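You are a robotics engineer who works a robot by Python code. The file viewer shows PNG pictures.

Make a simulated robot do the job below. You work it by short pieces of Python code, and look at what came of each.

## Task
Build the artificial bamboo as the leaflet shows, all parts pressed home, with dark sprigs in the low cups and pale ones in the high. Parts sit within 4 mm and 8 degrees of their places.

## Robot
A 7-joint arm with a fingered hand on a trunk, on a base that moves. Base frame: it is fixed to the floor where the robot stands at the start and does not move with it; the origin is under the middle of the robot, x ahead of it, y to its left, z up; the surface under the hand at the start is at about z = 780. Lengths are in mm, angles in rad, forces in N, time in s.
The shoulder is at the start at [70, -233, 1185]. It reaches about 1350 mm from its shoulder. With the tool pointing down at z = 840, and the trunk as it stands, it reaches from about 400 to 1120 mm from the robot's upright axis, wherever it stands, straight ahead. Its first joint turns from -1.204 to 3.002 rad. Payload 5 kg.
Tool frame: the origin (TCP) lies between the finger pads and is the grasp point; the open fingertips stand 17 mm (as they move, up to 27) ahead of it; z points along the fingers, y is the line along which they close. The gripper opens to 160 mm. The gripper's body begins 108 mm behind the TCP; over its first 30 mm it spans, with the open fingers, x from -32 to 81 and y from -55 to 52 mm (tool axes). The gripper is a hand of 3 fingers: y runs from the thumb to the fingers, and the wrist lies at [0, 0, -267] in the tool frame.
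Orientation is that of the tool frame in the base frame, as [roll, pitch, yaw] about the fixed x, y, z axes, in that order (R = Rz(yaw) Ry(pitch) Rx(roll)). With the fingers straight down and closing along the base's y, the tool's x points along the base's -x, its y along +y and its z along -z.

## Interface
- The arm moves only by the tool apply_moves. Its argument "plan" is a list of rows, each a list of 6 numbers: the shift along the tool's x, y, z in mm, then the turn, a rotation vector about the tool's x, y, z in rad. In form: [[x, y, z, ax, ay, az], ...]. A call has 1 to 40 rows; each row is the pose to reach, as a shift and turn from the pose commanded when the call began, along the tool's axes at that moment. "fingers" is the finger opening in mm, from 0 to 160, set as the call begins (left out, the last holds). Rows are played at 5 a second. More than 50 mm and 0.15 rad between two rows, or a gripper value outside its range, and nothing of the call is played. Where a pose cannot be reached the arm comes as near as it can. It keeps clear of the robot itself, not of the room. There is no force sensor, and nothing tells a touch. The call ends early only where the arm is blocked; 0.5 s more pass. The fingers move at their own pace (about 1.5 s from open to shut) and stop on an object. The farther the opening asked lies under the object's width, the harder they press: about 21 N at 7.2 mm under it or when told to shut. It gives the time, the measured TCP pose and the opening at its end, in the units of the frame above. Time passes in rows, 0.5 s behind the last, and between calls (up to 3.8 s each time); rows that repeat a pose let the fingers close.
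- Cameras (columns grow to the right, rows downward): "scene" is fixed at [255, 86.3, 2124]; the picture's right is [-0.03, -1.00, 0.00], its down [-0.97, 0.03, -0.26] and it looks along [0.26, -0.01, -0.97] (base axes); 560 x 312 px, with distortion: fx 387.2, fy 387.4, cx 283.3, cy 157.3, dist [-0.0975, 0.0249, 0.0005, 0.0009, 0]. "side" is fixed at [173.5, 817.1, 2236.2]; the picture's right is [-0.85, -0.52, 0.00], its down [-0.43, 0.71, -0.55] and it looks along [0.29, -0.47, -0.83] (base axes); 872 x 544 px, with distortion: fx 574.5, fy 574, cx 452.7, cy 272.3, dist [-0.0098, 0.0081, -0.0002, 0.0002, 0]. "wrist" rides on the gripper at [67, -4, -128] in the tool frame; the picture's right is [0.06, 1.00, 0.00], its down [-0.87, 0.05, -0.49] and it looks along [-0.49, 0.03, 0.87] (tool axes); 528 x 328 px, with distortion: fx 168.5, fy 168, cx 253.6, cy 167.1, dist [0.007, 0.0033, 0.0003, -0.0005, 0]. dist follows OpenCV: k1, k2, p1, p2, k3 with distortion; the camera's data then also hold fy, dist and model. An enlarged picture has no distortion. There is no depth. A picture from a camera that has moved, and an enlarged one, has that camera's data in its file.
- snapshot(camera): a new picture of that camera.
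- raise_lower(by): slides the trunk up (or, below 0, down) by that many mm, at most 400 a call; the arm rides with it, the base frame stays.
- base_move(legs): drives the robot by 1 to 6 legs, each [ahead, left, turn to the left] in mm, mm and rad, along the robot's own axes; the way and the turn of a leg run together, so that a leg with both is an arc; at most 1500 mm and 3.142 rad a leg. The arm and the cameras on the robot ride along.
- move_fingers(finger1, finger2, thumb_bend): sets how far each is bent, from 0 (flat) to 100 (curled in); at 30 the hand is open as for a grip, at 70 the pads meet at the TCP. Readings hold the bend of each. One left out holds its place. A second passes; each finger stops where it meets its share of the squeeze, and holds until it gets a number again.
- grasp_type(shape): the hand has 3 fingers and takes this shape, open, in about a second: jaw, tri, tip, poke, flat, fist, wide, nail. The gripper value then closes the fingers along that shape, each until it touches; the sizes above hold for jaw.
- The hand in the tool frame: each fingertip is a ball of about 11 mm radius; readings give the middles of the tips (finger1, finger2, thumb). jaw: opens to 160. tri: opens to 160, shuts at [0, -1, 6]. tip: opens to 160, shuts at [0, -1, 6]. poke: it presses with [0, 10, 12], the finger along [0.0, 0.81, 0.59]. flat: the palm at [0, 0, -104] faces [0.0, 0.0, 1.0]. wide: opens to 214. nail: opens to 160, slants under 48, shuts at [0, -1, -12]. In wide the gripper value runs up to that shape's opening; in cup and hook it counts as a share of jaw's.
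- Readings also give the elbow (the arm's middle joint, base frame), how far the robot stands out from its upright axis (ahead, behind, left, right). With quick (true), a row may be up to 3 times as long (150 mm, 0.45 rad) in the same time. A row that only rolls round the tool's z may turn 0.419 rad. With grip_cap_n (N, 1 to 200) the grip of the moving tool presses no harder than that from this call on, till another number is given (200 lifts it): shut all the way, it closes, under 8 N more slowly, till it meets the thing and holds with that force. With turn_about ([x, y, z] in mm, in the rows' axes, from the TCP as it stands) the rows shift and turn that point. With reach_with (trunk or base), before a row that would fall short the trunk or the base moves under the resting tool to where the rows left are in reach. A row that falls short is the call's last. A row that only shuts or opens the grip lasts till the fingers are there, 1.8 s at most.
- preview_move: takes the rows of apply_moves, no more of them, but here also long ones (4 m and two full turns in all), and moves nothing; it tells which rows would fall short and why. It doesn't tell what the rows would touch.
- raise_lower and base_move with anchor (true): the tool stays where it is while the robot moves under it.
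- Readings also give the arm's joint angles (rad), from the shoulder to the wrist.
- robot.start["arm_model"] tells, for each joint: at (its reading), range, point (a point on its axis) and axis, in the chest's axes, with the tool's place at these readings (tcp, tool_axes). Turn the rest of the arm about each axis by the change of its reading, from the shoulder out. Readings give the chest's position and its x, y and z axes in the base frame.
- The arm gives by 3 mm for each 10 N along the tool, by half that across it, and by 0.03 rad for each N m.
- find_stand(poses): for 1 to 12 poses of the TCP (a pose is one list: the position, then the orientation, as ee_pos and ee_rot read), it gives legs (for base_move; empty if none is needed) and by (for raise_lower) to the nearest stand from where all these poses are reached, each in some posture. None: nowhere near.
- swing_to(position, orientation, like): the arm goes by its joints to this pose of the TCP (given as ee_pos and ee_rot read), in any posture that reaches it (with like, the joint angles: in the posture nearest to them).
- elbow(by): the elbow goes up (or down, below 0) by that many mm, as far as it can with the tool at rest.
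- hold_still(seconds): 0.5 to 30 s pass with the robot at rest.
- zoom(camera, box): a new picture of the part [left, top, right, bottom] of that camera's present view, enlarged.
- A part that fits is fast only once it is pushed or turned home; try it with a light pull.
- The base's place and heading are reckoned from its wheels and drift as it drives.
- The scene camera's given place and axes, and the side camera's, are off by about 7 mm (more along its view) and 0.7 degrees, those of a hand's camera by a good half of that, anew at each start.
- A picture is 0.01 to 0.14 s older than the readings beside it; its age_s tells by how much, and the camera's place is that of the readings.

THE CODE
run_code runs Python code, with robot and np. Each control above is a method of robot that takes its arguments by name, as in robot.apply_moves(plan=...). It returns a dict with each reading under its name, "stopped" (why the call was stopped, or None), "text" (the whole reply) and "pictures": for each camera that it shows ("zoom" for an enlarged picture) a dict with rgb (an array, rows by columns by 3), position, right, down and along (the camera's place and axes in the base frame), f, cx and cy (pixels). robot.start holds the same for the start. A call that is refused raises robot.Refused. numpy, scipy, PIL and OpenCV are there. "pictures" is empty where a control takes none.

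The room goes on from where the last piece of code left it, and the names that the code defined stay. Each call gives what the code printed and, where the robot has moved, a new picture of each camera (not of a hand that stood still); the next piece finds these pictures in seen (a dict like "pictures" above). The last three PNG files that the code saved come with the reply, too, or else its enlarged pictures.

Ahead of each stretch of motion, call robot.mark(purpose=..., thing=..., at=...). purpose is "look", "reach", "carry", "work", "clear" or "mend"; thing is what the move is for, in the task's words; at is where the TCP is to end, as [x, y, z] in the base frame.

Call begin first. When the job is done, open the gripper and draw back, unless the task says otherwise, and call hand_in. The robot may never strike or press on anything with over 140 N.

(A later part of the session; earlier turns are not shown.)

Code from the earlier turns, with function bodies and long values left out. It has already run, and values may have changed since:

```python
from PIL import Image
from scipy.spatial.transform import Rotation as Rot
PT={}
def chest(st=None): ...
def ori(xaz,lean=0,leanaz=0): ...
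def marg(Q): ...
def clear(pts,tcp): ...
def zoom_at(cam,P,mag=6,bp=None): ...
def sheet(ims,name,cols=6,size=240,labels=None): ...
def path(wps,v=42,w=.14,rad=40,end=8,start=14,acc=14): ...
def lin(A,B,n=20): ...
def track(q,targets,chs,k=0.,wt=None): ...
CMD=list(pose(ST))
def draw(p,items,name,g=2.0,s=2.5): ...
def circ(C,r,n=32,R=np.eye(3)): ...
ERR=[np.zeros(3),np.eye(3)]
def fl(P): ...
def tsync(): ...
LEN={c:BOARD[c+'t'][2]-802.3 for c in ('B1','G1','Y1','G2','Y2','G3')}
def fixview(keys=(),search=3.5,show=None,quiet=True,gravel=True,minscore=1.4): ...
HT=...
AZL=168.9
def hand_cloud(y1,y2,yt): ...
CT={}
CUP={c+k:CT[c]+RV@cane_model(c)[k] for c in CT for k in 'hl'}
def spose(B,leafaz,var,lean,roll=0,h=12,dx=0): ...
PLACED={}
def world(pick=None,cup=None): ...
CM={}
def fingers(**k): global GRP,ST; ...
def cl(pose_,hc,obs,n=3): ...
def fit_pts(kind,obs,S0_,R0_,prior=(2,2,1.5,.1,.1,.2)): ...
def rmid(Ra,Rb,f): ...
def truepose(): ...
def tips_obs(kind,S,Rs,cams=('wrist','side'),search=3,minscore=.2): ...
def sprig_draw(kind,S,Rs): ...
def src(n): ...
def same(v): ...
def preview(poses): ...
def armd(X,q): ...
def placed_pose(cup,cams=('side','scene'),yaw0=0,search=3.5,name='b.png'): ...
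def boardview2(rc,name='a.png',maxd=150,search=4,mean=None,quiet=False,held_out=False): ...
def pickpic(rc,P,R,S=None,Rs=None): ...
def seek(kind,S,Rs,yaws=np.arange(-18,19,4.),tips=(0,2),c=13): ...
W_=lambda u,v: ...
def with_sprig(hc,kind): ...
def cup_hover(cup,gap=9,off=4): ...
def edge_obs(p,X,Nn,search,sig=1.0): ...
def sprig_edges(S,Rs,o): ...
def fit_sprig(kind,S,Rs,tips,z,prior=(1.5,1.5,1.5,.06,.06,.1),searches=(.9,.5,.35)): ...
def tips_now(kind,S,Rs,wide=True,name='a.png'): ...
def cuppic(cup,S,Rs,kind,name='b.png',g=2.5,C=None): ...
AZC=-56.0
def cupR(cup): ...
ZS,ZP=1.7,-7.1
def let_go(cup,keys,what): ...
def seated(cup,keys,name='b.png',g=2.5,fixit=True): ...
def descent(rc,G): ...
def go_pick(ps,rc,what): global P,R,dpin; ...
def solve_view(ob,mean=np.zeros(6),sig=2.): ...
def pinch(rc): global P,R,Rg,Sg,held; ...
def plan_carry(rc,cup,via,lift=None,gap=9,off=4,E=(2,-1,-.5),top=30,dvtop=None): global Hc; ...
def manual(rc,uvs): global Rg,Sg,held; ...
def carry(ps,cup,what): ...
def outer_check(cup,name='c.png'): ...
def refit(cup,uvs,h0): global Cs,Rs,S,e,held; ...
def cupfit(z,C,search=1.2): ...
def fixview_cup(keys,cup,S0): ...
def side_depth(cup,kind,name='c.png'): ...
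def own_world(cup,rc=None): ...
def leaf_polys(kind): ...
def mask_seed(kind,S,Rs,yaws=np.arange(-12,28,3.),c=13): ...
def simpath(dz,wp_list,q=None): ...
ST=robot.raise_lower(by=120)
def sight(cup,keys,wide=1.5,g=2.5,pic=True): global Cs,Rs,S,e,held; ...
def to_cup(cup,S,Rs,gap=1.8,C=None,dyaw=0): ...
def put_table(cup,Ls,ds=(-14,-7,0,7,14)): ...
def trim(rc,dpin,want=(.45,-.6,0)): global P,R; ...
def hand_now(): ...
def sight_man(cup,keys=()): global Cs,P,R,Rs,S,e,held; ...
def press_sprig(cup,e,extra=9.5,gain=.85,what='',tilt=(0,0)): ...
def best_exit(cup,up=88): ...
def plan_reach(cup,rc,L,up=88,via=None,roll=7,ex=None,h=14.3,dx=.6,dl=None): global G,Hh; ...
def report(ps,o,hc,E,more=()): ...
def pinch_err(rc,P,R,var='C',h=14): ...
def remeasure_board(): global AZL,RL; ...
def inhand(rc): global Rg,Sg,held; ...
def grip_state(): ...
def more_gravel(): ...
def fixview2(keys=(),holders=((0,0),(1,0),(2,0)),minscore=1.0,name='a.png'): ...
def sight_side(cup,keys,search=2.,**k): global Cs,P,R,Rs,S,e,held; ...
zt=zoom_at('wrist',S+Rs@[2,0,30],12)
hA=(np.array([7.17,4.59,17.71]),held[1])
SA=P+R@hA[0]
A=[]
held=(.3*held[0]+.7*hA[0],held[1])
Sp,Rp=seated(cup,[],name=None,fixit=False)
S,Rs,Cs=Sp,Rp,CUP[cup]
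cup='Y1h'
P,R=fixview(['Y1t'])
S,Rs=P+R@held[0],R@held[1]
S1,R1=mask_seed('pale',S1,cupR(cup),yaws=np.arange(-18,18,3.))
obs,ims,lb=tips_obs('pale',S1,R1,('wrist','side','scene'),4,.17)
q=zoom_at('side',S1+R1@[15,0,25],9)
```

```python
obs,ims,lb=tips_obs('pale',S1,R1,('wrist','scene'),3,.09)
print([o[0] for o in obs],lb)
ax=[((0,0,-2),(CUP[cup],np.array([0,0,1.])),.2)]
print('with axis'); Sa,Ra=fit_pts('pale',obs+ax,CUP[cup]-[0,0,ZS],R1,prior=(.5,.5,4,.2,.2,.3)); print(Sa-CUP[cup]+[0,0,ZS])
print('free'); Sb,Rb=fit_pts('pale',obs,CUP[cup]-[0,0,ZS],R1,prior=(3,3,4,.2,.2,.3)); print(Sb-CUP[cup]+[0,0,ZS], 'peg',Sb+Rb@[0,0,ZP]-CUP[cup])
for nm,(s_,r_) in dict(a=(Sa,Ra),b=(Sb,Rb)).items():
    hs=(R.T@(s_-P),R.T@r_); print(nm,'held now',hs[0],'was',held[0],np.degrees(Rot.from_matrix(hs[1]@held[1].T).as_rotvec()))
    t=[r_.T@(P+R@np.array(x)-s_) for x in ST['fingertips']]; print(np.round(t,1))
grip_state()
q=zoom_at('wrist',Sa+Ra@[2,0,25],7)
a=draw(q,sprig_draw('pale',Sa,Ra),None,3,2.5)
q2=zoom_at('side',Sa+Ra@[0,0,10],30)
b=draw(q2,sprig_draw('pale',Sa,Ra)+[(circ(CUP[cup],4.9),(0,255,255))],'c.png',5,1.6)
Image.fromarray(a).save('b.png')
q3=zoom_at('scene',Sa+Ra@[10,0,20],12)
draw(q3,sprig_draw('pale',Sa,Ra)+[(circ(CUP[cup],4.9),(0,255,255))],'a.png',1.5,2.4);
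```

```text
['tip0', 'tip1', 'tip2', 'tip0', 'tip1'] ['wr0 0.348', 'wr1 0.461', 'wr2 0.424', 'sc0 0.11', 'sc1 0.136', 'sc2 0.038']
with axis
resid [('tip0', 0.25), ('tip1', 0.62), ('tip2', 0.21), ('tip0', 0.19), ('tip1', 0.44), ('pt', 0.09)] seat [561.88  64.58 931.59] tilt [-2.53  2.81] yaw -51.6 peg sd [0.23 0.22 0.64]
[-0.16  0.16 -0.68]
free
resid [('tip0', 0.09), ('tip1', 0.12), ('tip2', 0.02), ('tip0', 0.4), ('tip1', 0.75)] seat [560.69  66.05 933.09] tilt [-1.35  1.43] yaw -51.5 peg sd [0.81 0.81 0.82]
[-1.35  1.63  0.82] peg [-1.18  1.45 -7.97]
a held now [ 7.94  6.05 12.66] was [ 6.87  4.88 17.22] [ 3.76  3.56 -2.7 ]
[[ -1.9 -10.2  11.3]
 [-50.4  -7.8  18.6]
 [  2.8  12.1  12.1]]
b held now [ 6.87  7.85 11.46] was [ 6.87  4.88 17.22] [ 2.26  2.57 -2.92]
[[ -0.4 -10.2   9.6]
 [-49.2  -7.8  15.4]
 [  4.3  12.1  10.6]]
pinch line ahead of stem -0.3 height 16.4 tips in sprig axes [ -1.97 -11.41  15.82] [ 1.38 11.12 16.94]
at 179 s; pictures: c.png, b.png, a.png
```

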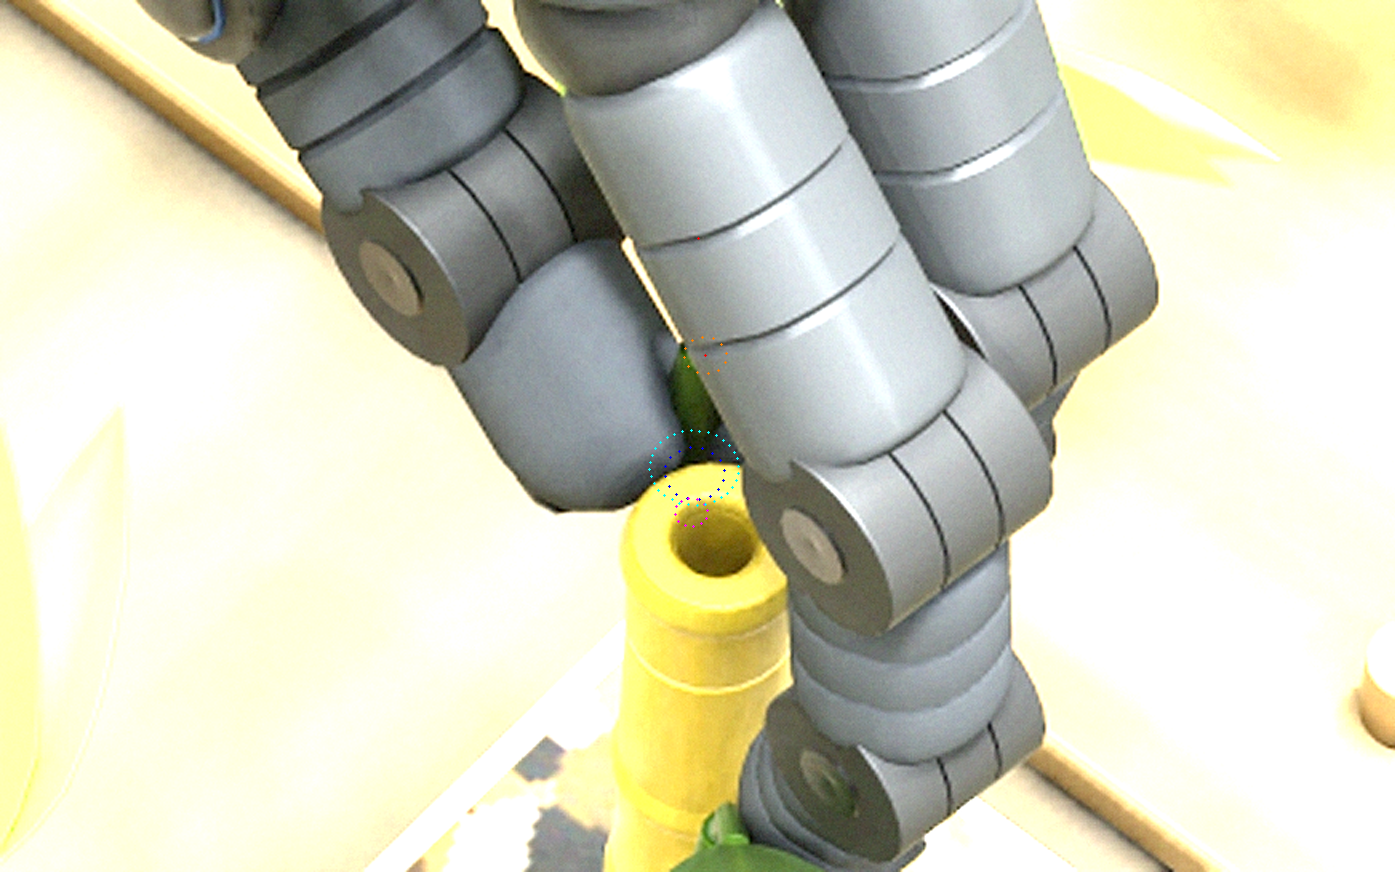

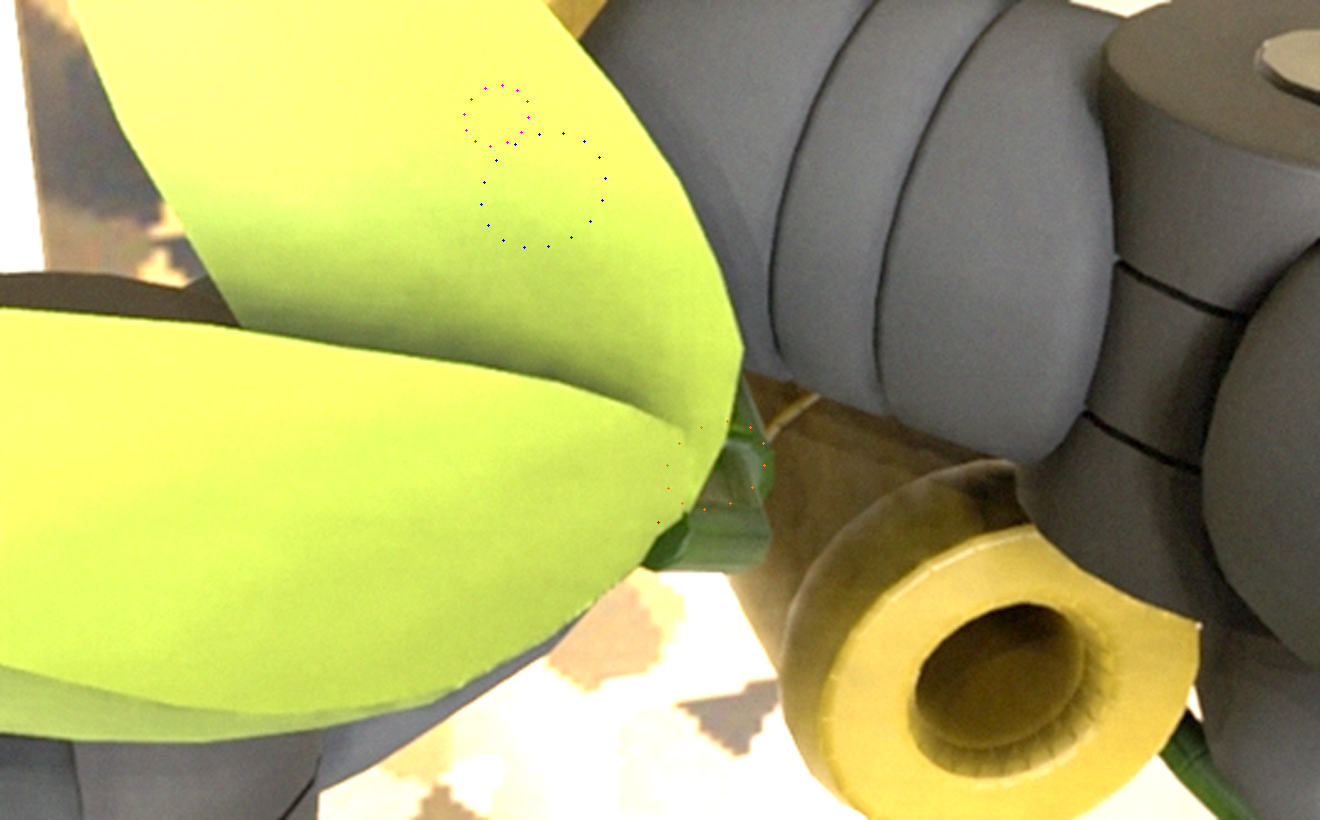

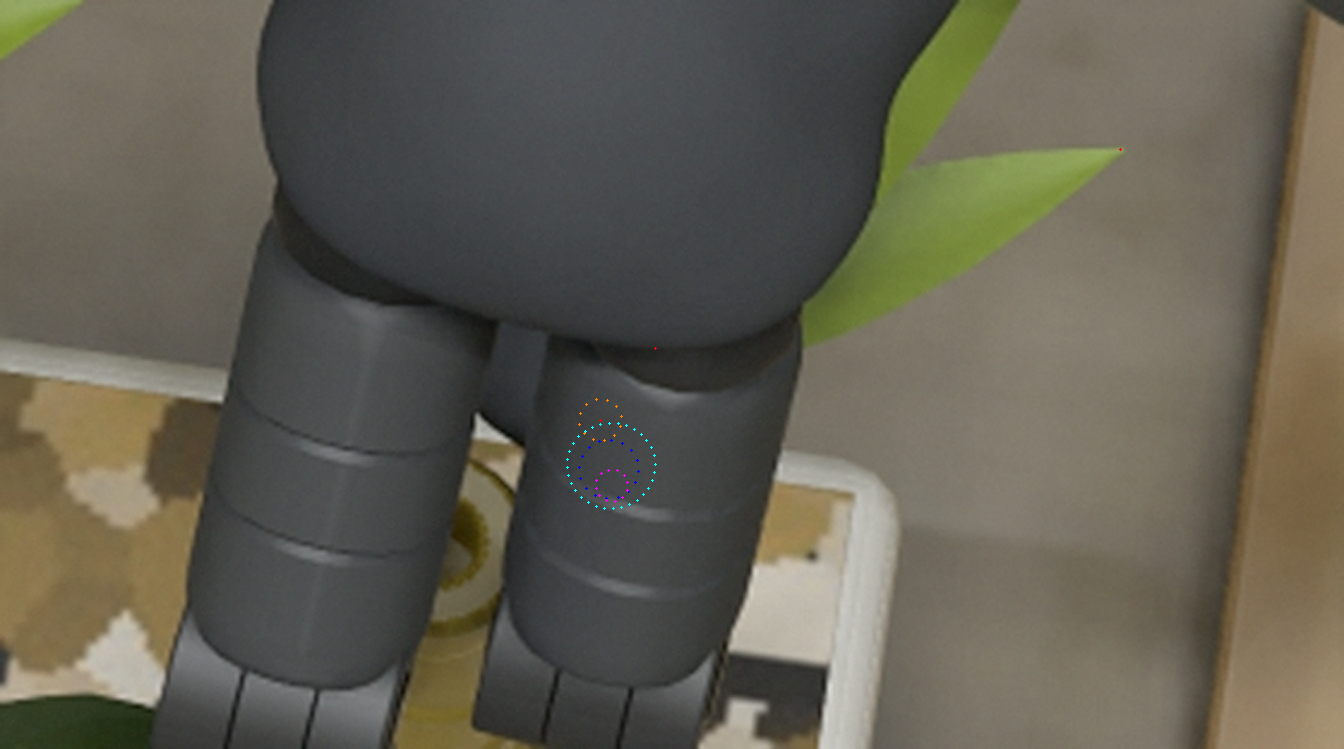

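```python
P,R=truepose(); o={k:v for k,v in world(None,'Y1h').items() if isinstance(k,str)}
hc=hand_now()
for d in ([0,0,0],[0,0,-2],[-2,1,-4.7],[0,0,-4.7]):
    print(d,cl((P+d,R),hc,o,4))
# pose of dark sprig now
try: placed_pose('Y1l',('side','scene','wrist'),0,3.5,'a.png')
except Exception as e_: print(e_)
for t in ST['fingertips']: print(cupR('Y1h').T@(P+R@np.array(t)-CUP['Y1h']))
print(cupR('Y1h').T@(CUP['Y1l']-CUP['Y1h']), cupR('Y1h').T@(CT['Y1']-CUP['Y1h']))
```

```text
[0, 0, 0] [('Y1', 0.6, 'f1'), ('Y1l', 1.3, 'f2t'), ('shelf', 22.5, 'palm'), ('G1h', 45.0, 'th')]
[0, 0, -2] [('Y1', -0.3, 'f1'), ('Y1l', 1.0, 'f2t'), ('shelf', 24.0, 'palm'), ('G1h', 46.0, 'th')]
[-2, 1, -4.7] [('Y1', -0.7, 'f1'), ('Y1l', 1.0, 'f2'), ('shelf', 27.5, 'palm'), ('G1h', 47.0, 'th')]
[0, 0, -4.7] [('Y1', -1.1, 'f1'), ('Y1l', 0.7, 'f2t'), ('shelf', 26.1, 'palm'), ('G1h', 47.3, 'th')]
resid [('tip0', 0.98), ('tip1', 0.58), ('tip2', 0.63), ('tip0', 1.98), ('tip1', 1.73), ('tip0', 0.14), ('pt', 0.03)] seat [535.   104.8  907.86] tilt [ 0.74 -0.8 ] yaw 124.5 peg sd [0.21 0.22 0.48]
Y1l seat-cup [ 0.03 -0.01 -2.38]
[ -2.06 -10.49   8.71]
[-50.99 -11.89  12.81]
[ 0.85 12.09  9.94]
[-48.61   0.15 -23.73] [-24.34   0.18  23.5 ]
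at 179 s; pictures: a.png
```

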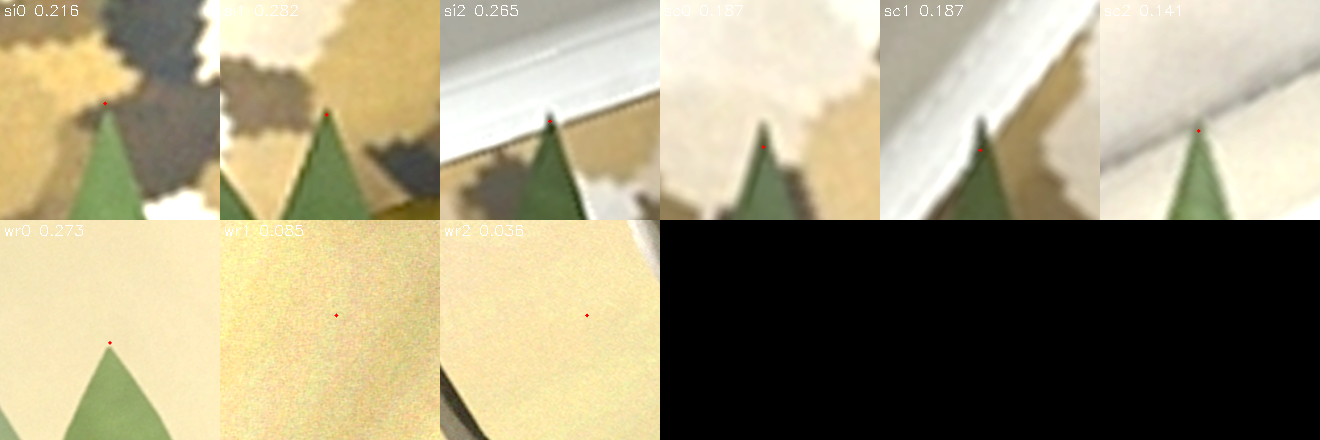

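```python
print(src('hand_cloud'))
ow={k:v for k,v in own_world('Y1h').items() if isinstance(k,str) and k in ('Y1','Y1l','Y1h')}
F=cupR('Y1h')
P0=P+np.array([-2,1,-4.])
for th in (-20,-26,-32,-40):
  for f1 in (25,30):
    hc=hand_cloud(f1,54,th); best=[]
    for a in (-6,-3,0,3,6):
        for b in (-9,-6,-3,0,3,6,9):
            c=min(cl((P0+F@[a,b,0]*min(1,s/8)+[0,0,s],R),hc,ow)[0][1] for s in (8,14,20,30,40,50,60,70,80))
            best.append((c,a,b))
    print(th,f1,cl((P0,R),hc,ow),sorted(best)[-2:])
```

```text
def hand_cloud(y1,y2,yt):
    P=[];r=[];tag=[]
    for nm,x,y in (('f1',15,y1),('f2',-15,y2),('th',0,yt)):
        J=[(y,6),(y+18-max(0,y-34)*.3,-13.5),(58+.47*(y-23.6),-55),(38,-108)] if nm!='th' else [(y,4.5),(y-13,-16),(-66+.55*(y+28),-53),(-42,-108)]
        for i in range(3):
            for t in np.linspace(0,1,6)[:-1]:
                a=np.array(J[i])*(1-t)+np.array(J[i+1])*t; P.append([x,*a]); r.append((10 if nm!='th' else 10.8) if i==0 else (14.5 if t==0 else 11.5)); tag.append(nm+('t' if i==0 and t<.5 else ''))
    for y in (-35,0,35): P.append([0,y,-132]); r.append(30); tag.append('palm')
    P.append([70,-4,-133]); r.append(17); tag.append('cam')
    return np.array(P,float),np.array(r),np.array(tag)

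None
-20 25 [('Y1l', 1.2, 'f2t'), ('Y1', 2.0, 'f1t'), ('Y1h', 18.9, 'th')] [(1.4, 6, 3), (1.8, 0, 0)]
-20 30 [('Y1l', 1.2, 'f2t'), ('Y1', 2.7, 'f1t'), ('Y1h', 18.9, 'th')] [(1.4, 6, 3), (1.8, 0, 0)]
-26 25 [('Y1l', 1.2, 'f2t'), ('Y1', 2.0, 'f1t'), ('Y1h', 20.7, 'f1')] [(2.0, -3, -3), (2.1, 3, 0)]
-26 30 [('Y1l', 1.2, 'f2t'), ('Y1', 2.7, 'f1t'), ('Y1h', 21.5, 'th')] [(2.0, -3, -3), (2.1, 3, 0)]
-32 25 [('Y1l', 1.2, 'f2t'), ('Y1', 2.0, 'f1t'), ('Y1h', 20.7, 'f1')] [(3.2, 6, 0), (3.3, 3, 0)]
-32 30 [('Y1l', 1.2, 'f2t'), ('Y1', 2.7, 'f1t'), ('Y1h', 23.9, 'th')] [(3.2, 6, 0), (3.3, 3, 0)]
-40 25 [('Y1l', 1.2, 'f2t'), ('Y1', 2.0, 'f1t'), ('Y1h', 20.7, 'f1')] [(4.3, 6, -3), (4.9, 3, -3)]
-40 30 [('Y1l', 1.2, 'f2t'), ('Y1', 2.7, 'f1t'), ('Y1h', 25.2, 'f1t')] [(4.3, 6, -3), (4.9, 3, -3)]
at 179 s; pictures: none, as the robot has not moved
```

```python
cup='Y1h'; X=CUP[cup]+cupR(cup)@[30,0,35]
robot.mark(purpose='clear',thing='pale sprig',at=fl(CMD[0]))
fingers(finger1=61,thumb_bend=61.5); PLACED[cup]=1
P,R=fixview(['Y1t'])
S1,R1=mask_seed('pale',CUP[cup]-[0,0,ZS],cupR(cup),yaws=np.arange(-18,18,3.))
obs,ims,lb=tips_obs('pale',S1,R1,('wrist','scene','side'),3,.1); sheet(ims,'a.png',9,150,lb)
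ax=[((0,0,-2),(CUP[cup],np.array([0,0,1.])),.2)]
Sa,Ra=fit_pts('pale',obs+ax,CUP[cup]-[0,0,ZS],R1,prior=(.5,.5,4,.2,.2,.3)); print(Sa-CUP[cup]+[0,0,ZS],'lean to leaf',np.degrees(Ra[:,2]@cupR(cup)[:,0]))
q=zoom_at('wrist',Sa+Ra@[15,0,25],2.2); draw(q,sprig_draw('pale',Sa,Ra)+[(circ(CUP[cup],4.6),(0,255,255))],'b.png',2.5,2.5)
q2=zoom_at('side',Sa+Ra@[0,0,10],14); draw(q2,sprig_draw('pale',Sa,Ra)+[(circ(CUP[cup],4.9),(0,255,255))],'c.png',3,1.4);
```

```text
bend [61.0, 48.0, 61.0] tips [[14.5, 29.7, 3.6], [-14.8, 54.9, 5.9], [-0.3, -29.1, 4.8]] gap 45.2
view dev [-1.21 -1.96 -1.11] [ 0.7 -1.6 -0.9] cost 4.2 gravel 7 rings 1 true [571.02  69.36 937.44] true-cmd [ 1.45 -1.27 -0.98] [-7. -3.  4.]
mask seed [ 3.5 -0.5 -0. ] -9.7
resid [('tip0', 0.14), ('tip1', 0.29), ('tip2', 0.09), ('tip0', 0.28), ('tip1', 1.03), ('pt', 0.03)] seat [562.    64.46 931.64] tilt [-0.26  0.37] yaw -51.8 peg sd [0.21 0.21 0.63]
[-0.03  0.04 -0.63] lean to leaf -0.4555902718217051
at 180 s; pictures: scene, wrist, side, a.png, b.png, c.png
```

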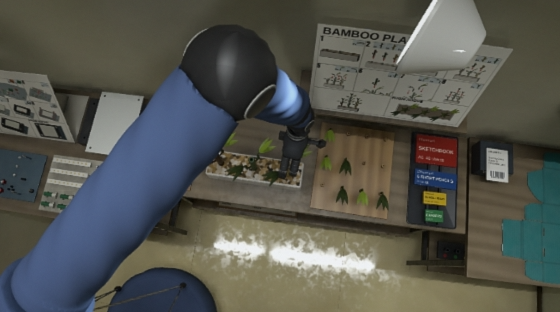

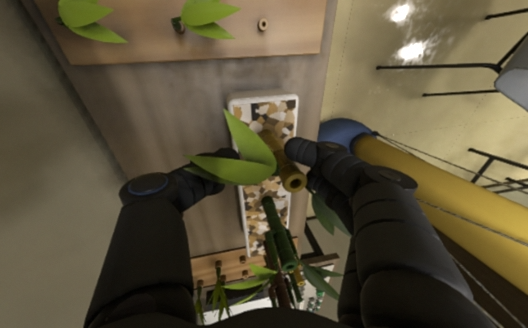

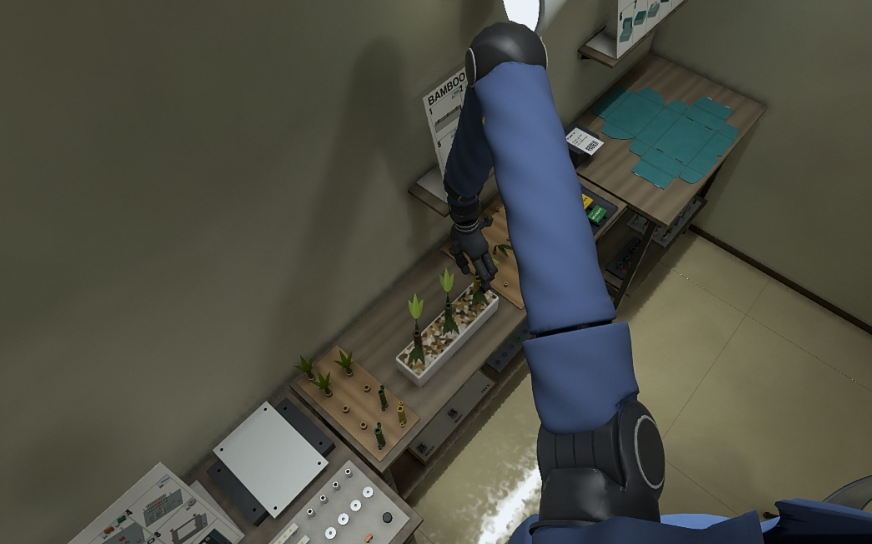

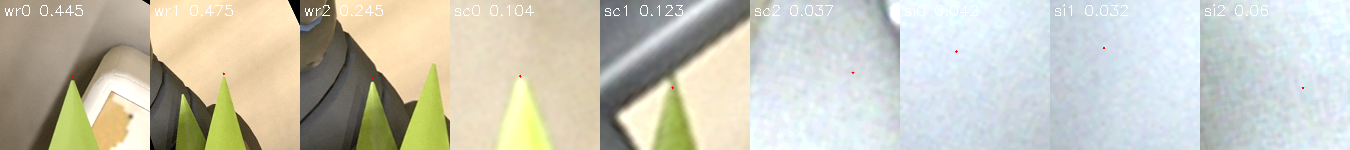

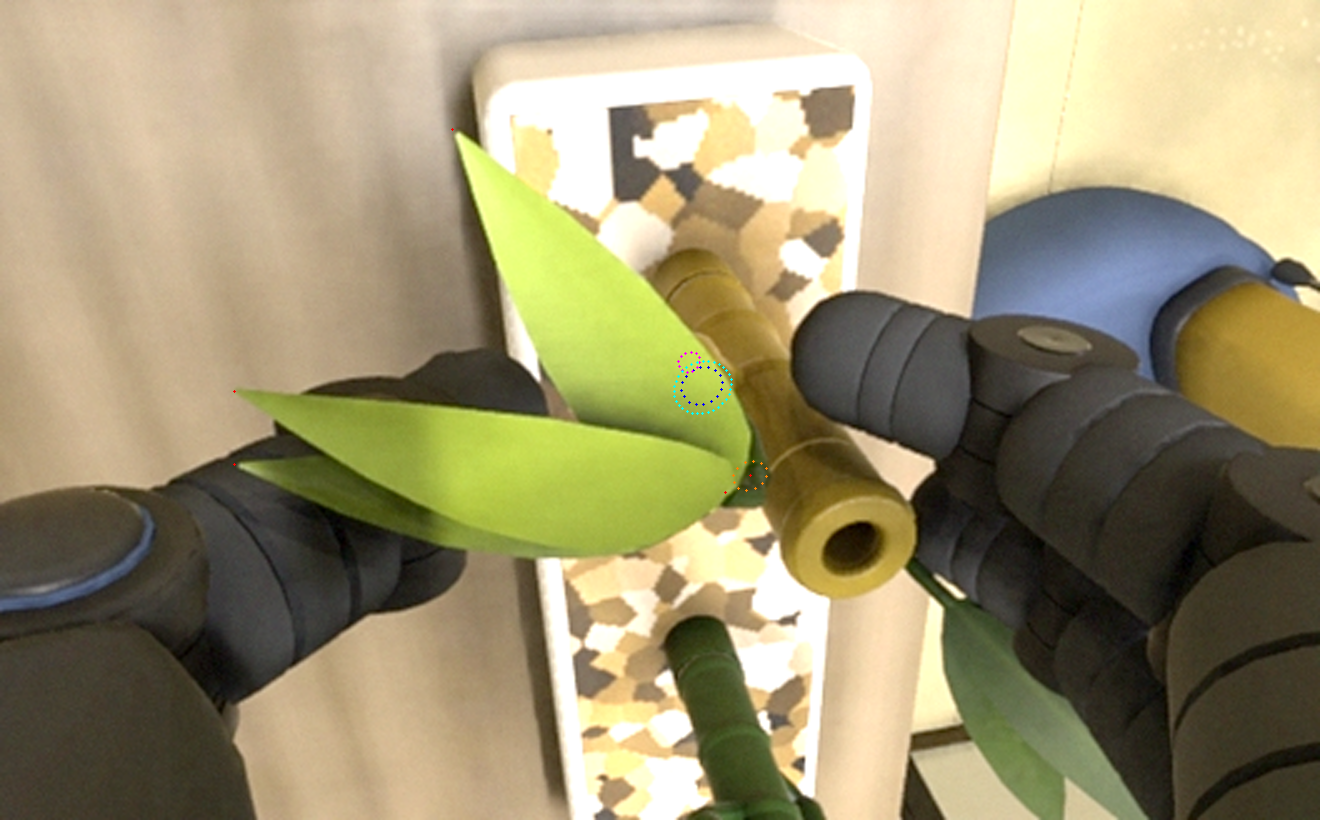

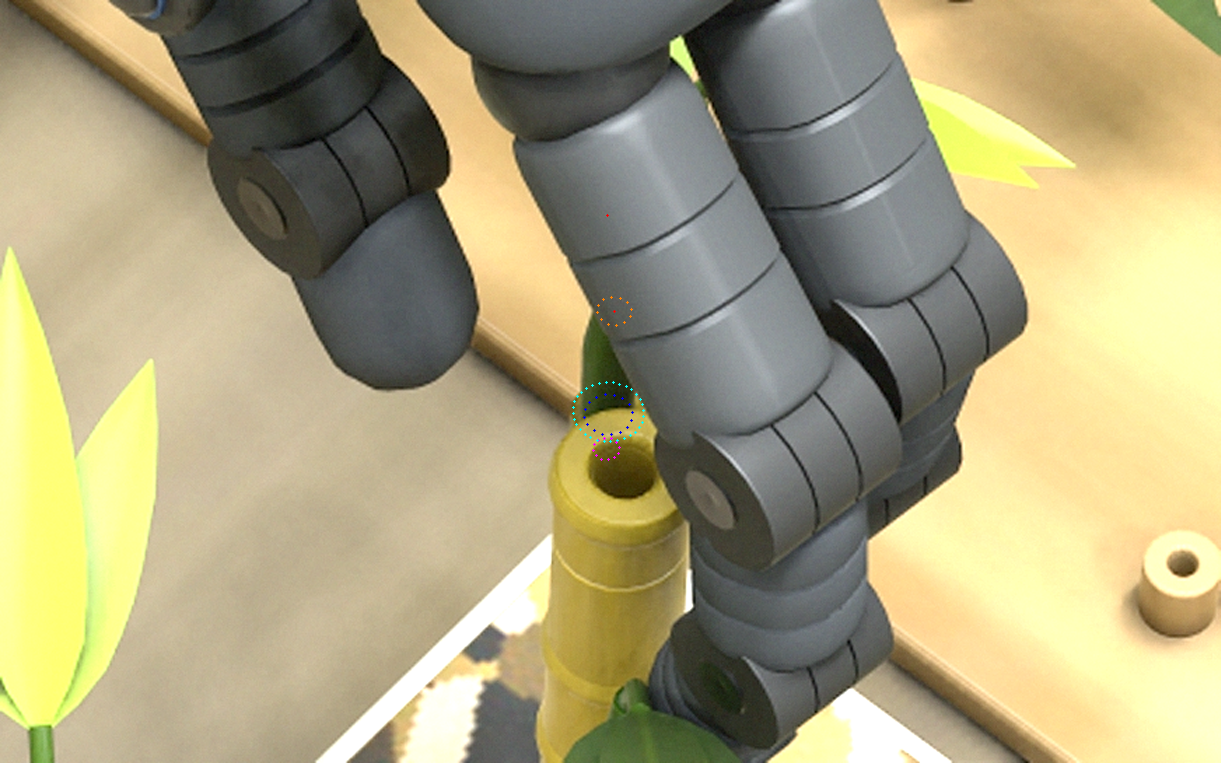

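```python
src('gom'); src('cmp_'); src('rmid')
ex=best_exit('Y1h'); tsync()
RC=ori(169.7); c='G2'
G=PT[c+'t']+[0,0,-8]-RC@[-1.5,5,0]; Hh=(G+[0,0,58]-[1.5,-1,0],RC)
C0,R0=CMD[0].copy(),CMD[1].copy()
print('x az now',np.degrees(np.arctan2(R0[1,0],R0[0,0])),'turn',np.degrees(Rot.from_matrix(RC@R0.T).as_rotvec()),ST['joint angles'])
wps=[(C0+ex[0],R0),(C0+[0,0,88]+ex[1],R0),(np.array([520,130,1065.]),rmid(R0,RC,.15)),(np.array([520,330,1070.]),rmid(R0,RC,.65)),(Hh[0]+[0,-15,60],RC),Hh]
ps=path(wps,rad=[2,20,60,80,45],v=46,start=8)
report(ps,own_world('Y1h'),hand_now(),ERR[0],[(G,RC)])
```

```text
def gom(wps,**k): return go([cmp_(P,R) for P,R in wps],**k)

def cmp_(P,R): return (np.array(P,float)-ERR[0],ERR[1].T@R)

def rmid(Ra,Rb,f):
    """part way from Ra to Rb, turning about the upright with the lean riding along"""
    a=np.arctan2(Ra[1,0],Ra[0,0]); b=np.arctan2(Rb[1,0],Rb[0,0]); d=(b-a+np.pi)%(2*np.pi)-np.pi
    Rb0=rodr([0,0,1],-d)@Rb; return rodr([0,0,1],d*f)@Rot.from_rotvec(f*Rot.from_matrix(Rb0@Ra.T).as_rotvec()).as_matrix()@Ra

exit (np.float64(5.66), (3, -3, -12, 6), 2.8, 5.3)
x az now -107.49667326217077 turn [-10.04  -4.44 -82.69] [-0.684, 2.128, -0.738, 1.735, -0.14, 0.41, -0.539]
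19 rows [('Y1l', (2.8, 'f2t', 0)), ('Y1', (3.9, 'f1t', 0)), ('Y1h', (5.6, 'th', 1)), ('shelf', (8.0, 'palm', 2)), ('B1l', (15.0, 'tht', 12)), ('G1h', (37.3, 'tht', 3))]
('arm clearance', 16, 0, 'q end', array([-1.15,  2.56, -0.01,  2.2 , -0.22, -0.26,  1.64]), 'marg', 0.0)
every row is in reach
at 180 s; pictures: scene, wrist, side
```

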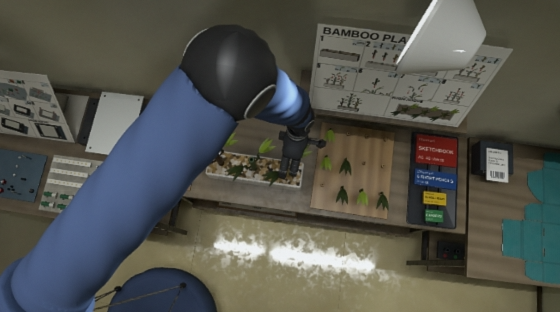

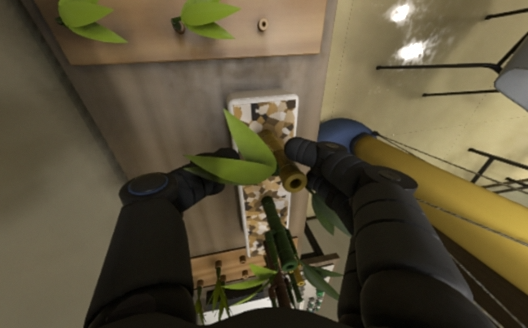

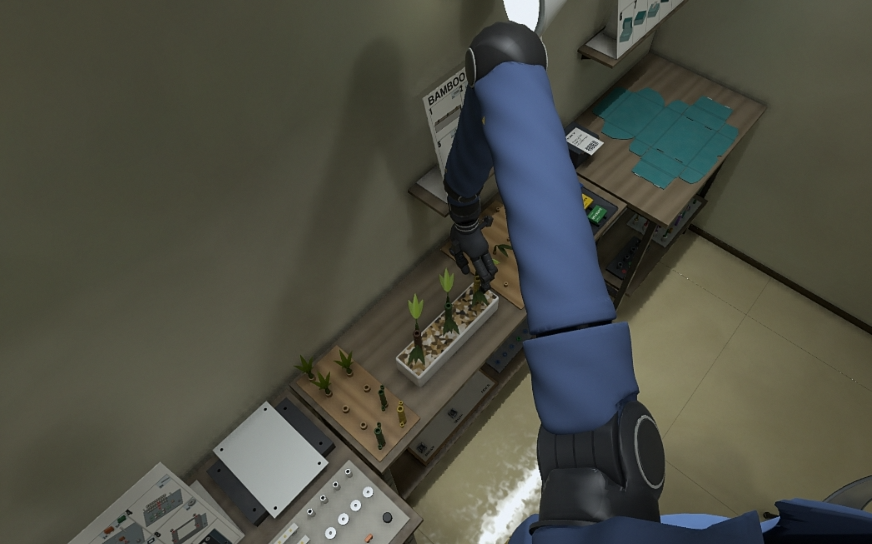

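```python
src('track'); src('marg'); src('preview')
print([j['range'] for j in robot.start['arm_model']['joints']] if 'joints' in robot.start['arm_model'] else robot.start['arm_model'])
o=track(ST['joint angles'],ps+lin(ps[-1],(G,RC),3),chest(ST))
for x in o: print(x[0].round(2),round(float(marg(x[0])),2))
print(preview(ps+[(G,RC)]))
```

```text
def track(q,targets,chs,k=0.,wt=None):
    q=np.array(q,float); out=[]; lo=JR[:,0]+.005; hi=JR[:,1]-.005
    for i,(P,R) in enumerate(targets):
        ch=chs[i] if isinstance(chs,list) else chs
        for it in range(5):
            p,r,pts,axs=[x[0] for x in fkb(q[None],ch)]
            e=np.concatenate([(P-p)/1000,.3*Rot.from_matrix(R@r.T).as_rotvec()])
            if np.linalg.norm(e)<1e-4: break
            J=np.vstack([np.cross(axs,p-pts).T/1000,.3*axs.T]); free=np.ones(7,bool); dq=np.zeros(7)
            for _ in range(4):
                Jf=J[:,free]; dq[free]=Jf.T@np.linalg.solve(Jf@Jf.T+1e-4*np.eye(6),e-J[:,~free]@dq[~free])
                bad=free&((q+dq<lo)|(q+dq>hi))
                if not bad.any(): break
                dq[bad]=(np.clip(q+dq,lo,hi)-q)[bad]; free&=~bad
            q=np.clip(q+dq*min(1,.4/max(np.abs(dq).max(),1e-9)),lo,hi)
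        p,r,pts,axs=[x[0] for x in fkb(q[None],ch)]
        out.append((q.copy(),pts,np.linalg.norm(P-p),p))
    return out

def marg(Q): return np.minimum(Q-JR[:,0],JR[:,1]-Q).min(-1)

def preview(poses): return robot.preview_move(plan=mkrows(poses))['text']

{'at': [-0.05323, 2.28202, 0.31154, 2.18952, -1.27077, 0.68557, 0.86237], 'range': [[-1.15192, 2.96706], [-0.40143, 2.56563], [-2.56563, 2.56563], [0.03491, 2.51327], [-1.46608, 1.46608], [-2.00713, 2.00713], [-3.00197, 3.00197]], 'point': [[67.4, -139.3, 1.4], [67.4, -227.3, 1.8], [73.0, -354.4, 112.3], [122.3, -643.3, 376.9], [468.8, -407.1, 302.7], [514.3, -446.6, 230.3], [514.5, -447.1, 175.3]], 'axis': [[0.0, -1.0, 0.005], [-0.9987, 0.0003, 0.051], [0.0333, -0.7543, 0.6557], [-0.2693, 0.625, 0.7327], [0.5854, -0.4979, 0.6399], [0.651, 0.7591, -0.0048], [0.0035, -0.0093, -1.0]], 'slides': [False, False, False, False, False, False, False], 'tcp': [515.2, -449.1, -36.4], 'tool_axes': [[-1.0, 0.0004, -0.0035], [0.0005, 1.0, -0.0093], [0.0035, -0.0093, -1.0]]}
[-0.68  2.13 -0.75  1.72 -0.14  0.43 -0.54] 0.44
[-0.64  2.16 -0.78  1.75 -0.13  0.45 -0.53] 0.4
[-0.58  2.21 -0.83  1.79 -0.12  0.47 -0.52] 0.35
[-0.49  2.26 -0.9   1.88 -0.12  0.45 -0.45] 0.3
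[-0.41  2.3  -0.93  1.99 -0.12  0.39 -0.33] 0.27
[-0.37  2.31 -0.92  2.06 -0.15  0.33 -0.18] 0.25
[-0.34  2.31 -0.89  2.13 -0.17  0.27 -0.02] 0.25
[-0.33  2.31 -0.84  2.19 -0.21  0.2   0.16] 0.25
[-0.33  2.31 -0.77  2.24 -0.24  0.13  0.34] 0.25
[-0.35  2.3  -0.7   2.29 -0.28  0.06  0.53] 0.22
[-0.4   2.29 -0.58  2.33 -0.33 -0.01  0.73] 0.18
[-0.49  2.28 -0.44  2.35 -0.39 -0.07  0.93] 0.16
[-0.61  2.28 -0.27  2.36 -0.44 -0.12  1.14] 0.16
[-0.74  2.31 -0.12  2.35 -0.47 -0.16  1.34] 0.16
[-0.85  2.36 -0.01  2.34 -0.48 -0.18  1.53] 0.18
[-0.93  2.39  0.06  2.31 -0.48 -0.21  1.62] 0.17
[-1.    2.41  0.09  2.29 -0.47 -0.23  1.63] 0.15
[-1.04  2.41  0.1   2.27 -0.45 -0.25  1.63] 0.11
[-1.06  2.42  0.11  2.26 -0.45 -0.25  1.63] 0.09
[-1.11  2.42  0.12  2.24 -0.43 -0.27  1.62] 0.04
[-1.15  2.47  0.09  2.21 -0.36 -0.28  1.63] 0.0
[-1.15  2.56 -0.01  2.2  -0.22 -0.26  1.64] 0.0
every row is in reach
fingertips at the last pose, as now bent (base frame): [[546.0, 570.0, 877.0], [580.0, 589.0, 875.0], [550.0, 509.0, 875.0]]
at 180 s; pictures: scene, wrist, side
```

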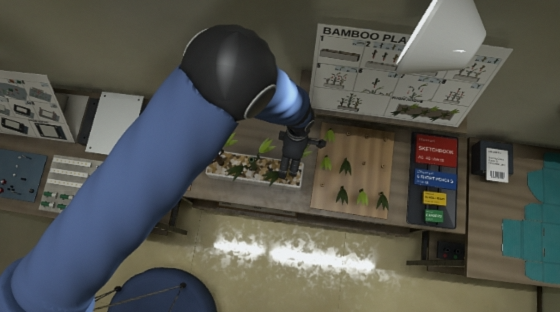

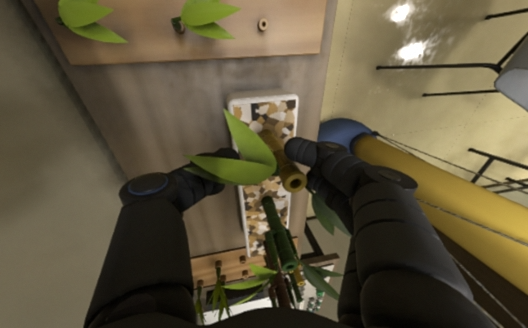

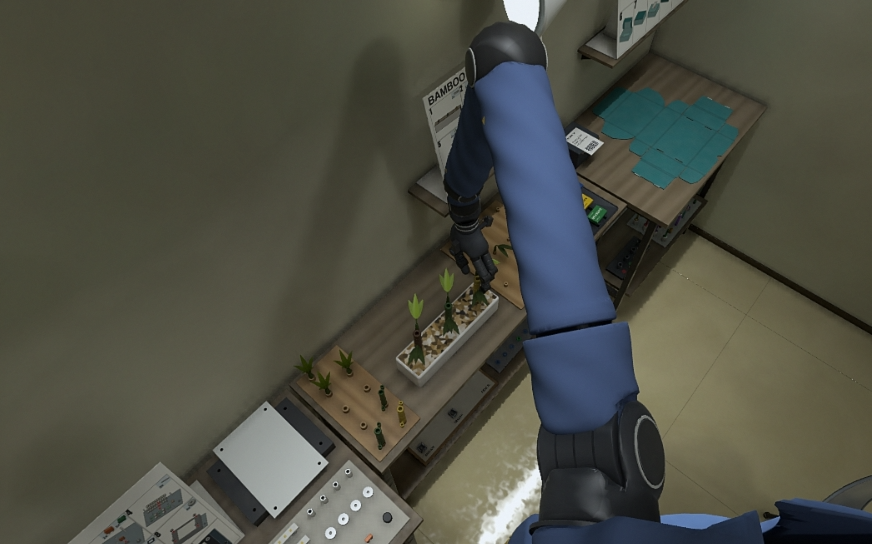

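```python
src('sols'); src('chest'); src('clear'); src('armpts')
ch=chest(ST); print(ch)
```

```text
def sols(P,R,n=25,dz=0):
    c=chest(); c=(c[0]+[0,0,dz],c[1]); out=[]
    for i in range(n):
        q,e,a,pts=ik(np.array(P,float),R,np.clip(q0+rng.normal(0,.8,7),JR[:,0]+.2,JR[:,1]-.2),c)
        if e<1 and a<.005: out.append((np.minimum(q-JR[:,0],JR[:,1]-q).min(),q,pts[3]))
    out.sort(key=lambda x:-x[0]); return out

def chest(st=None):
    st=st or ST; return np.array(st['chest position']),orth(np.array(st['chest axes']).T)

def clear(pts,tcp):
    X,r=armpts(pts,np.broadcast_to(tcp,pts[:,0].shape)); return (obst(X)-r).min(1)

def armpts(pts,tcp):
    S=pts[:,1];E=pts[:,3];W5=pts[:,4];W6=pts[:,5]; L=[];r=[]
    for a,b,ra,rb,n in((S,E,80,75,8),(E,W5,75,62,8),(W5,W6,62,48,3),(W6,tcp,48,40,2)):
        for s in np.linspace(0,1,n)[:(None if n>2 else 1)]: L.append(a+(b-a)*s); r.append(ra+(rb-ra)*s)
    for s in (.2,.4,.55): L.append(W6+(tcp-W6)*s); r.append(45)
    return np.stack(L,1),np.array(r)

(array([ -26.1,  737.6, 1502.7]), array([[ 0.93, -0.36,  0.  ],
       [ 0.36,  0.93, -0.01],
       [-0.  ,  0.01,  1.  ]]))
at 180 s; pictures: none, as the robot has not moved
```

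```python
def fam(P,R,dz,qs,n=14):
    """best margin over the elbow's swivel, near posture qs"""
    ch_=chest(ST); ch_=(ch_[0]+[0,0,dz],ch_[1]); best=(-9,None)
    for s in np.linspace(-.9,.9,n):
        q=np.array(qs,float); q[2]+=s; q[4]-=s*.5
        t=track(q,[(P,R)]*6,ch_)[-1]
        if t[2]<1.5 and marg(t[0])>best[0]: best=(round(float(marg(t[0])),2),t[0].round(2))
    return best
qs=[-1.0,2.4,.1,2.25,-.45,-.25,1.6]
crown={k:np.mean([PT[f'{k}_{i}'] for i in range(5)],0) for k in ('cA','cB','cC')}; print(crown)
for dz in (0,-60,-120):
    for c_ in ('G2','Y2','G3'):
        print(dz,c_,fam(PT[c_+'t']+[0,0,-8]-RC@[-1.5,5,0],RC,dz,qs))
    for k,X in crown.items(): print(dz,k,fam(np.array([X[0],X[1],825.]),RC,dz,qs))
```

```text
{'cA': array([819.01, 496.43, 890.86]), 'cB': array([753.65, 507.83, 890.87]), 'cC': array([740.56, 432.67, 890.82])}
0 G2 (-9, None)
0 Y2 (0.0, array([-1.15,  2.32,  0.  ,  2.18, -0.32, -0.3 ,  1.45]))
0 G3 (0.02, array([-1.14,  2.38, -0.03,  2.07, -0.27, -0.17,  1.45]))
0 cA (-9, None)
0 cB (-9, None)
0 cC (-9, None)
-60 G2 (0.1, array([-1.05,  2.44,  0.09,  2.26, -0.42, -0.25,  1.63]))
-60 Y2 (0.17, array([-0.98,  2.25, -0.  ,  2.26, -0.47, -0.26,  1.45]))
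-60 G3 (0.17, array([-0.98,  2.26,  0.02,  2.14, -0.47, -0.14,  1.41]))
-60 cA (-9, None)
-60 cB (-9, None)
-60 cC (0.02, array([-1.13,  2.42, -0.  ,  1.81, -0.28,  0.09,  1.42]))
-120 G2 (0.19, array([-0.92,  2.3 ,  0.18,  2.33, -0.64, -0.19,  1.63]))
-120 Y2 (0.19, array([-0.84,  1.96,  0.2 ,  2.32, -0.89, -0.23,  1.42]))
-120 G3 (0.32, array([-0.83,  2.08,  0.12,  2.19, -0.75, -0.11,  1.38]))
-120 cA (0.06, array([-1.09,  2.48,  0.11,  1.72, -0.4 ,  0.24,  1.46]))
-120 cB (0.1, array([-1.05,  2.46,  0.1 ,  1.87, -0.41,  0.12,  1.5 ]))
-120 cC (0.16, array([-1.  ,  2.37,  0.  ,  1.88, -0.4 ,  0.12,  1.39]))
at 180 s; pictures: none, as the robot has not moved
```

```python
def simseq(seq,q=None,start=None,verbose=True):
    q=np.array(ST['joint angles']) if q is None else q; cur=start or (CMD[0],CMD[1]); ch0=chest(ST); out=[]
    for nm,X,dz in seq:
        ch_=(ch0[0]+[0,0,dz],ch0[1]); n=max(3,int(np.linalg.norm(X[0]-cur[0])/45)+1,int(Rot.from_matrix(X[1]@cur[1].T).magnitude()/.14)+1)
        L=[(cur[0]+(X[0]-cur[0])*f,rmid(cur[1],X[1],f)) for f in np.arange(1,n+1)/n]; o=track(q,L+[X],ch_); q=o[-1][0]; cur=X
        if nm: out.append((nm,dz,round(float(min(marg(x[0]) for x in o)),2),round(float(marg(q)),2),round(float(clear(o[-1][1][None],o[-1][3])[0])),round(o[-1][2],1)))
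        if nm and verbose: print(out[-1],q.round(2))
    return out
def cane_seq(c_,seat,dz):
    g=PT[c_+'t']+[0,0,-8]-RC@[-1.5,5,0]; p=seat+[0,0,LEN[c_]-8]-RC@[-1.5,5,0]; z=p[2]+45
    return [('',(np.array([g[0],g[1],1050]),RC),dz),(c_+' pick',(g,RC),dz),('',(np.array([g[0],g[1],z]),RC),dz),(c_+' over',(p+[0,0,40],RC),dz),(c_+' put',(p,RC),dz),('',(p+[0,0,50],RC),dz)]
def sprig_seq(cup_,rc,L,dz):
    la=AZC+(0 if cup_[2]=='h' else 180); g=spose(HT[rc],AZL,'C',L,7,14.3,.6); p=spose(CUP[cup_],la,'C',L,0,14,.6)
    return [('',(np.array([470,-20,1050.]),g[1]),dz),(f'{rc} pick',g,dz),('',(np.array([470,-20,1100.]),g[1]),dz),(cup_+' over',(p[0]+[0,0,45],p[1]),dz),(cup_+' put',p,dz),(cup_+' exit',(p[0]+[0,0,85],p[1]),dz)]
for dz in (-60,-100,-140):
    simseq(cane_seq('G2',CT['G1'],dz)+cane_seq('Y2',CT['Y1'],dz)); print()
```

```text
('G2 pick', -60, 0.1, 0.1, 148, np.float64(0.0)) [-1.05  2.45  0.08  2.26 -0.41 -0.25  1.63]
('G2 over', -60, 0.09, 0.26, 134, np.float64(0.0)) [-0.07  2.31 -0.83  2.15 -0.48  0.24  0.96]
('G2 put', -60, 0.28, 0.32, 121, np.float64(0.0)) [-0.12  2.25 -0.82  2.13 -0.47  0.18  0.95]
('Y2 pick', -60, 0.12, 0.17, 179, np.float64(0.0)) [-0.98  2.22  0.02  2.26 -0.5  -0.27  1.44]
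('Y2 over', -60, 0.1, 0.31, 85, np.float64(0.0)) [ 0.04  2.26 -1.04  2.   -0.46  0.31  0.76]
('Y2 put', -60, 0.33, 0.37, 70, np.float64(0.0)) [ 0.01  2.2  -1.04  1.98 -0.45  0.26  0.76]

('G2 pick', -100, 0.04, 0.07, 165, np.float64(0.0)) [-0.95  2.5   0.02  2.31 -0.38 -0.2   1.66]
('G2 over', -100, 0.05, 0.18, 134, np.float64(0.0)) [-0.06  2.39 -0.84  2.16 -0.45  0.31  0.97]
('G2 put', -100, 0.2, 0.24, 121, np.float64(0.0)) [-0.1   2.33 -0.83  2.15 -0.44  0.25  0.97]
('Y2 pick', -100, 0.09, 0.21, 190, np.float64(0.0)) [-0.87  2.29 -0.07  2.31 -0.46 -0.22  1.47]
('Y2 over', -100, 0.08, 0.23, 85, np.float64(0.0)) [ 0.03  2.33 -1.04  2.01 -0.44  0.37  0.77]
('Y2 put', -100, 0.25, 0.29, 70, np.float64(0.0)) [ 0.01  2.27 -1.04  2.   -0.43  0.32  0.77]

('G2 pick', -140, 0.03, 0.07, 187, np.float64(0.0)) [-0.85  2.5  -0.    2.35 -0.41 -0.15  1.67]
('G2 over', -140, 0.05, 0.15, 134, np.float64(0.0)) [ 0.03  2.41 -0.83  2.16 -0.53  0.37  0.95]
('G2 put', -140, 0.17, 0.21, 121, np.float64(0.0)) [-0.    2.35 -0.83  2.16 -0.52  0.3   0.95]
('Y2 pick', -140, 0.07, 0.16, 197, np.float64(0.0)) [-0.75  2.28 -0.1   2.35 -0.51 -0.18  1.48]
('Y2 over', -140, 0.08, 0.2, 85, np.float64(0.0)) [ 0.12  2.37 -1.02  2.02 -0.53  0.42  0.75]
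('Y2 put', -140, 0.22, 0.26, 70, np.float64(0.0)) [ 0.1   2.31 -1.03  2.01 -0.52  0.36  0.75]
at 180 s; pictures: none, as the robot has not moved
```

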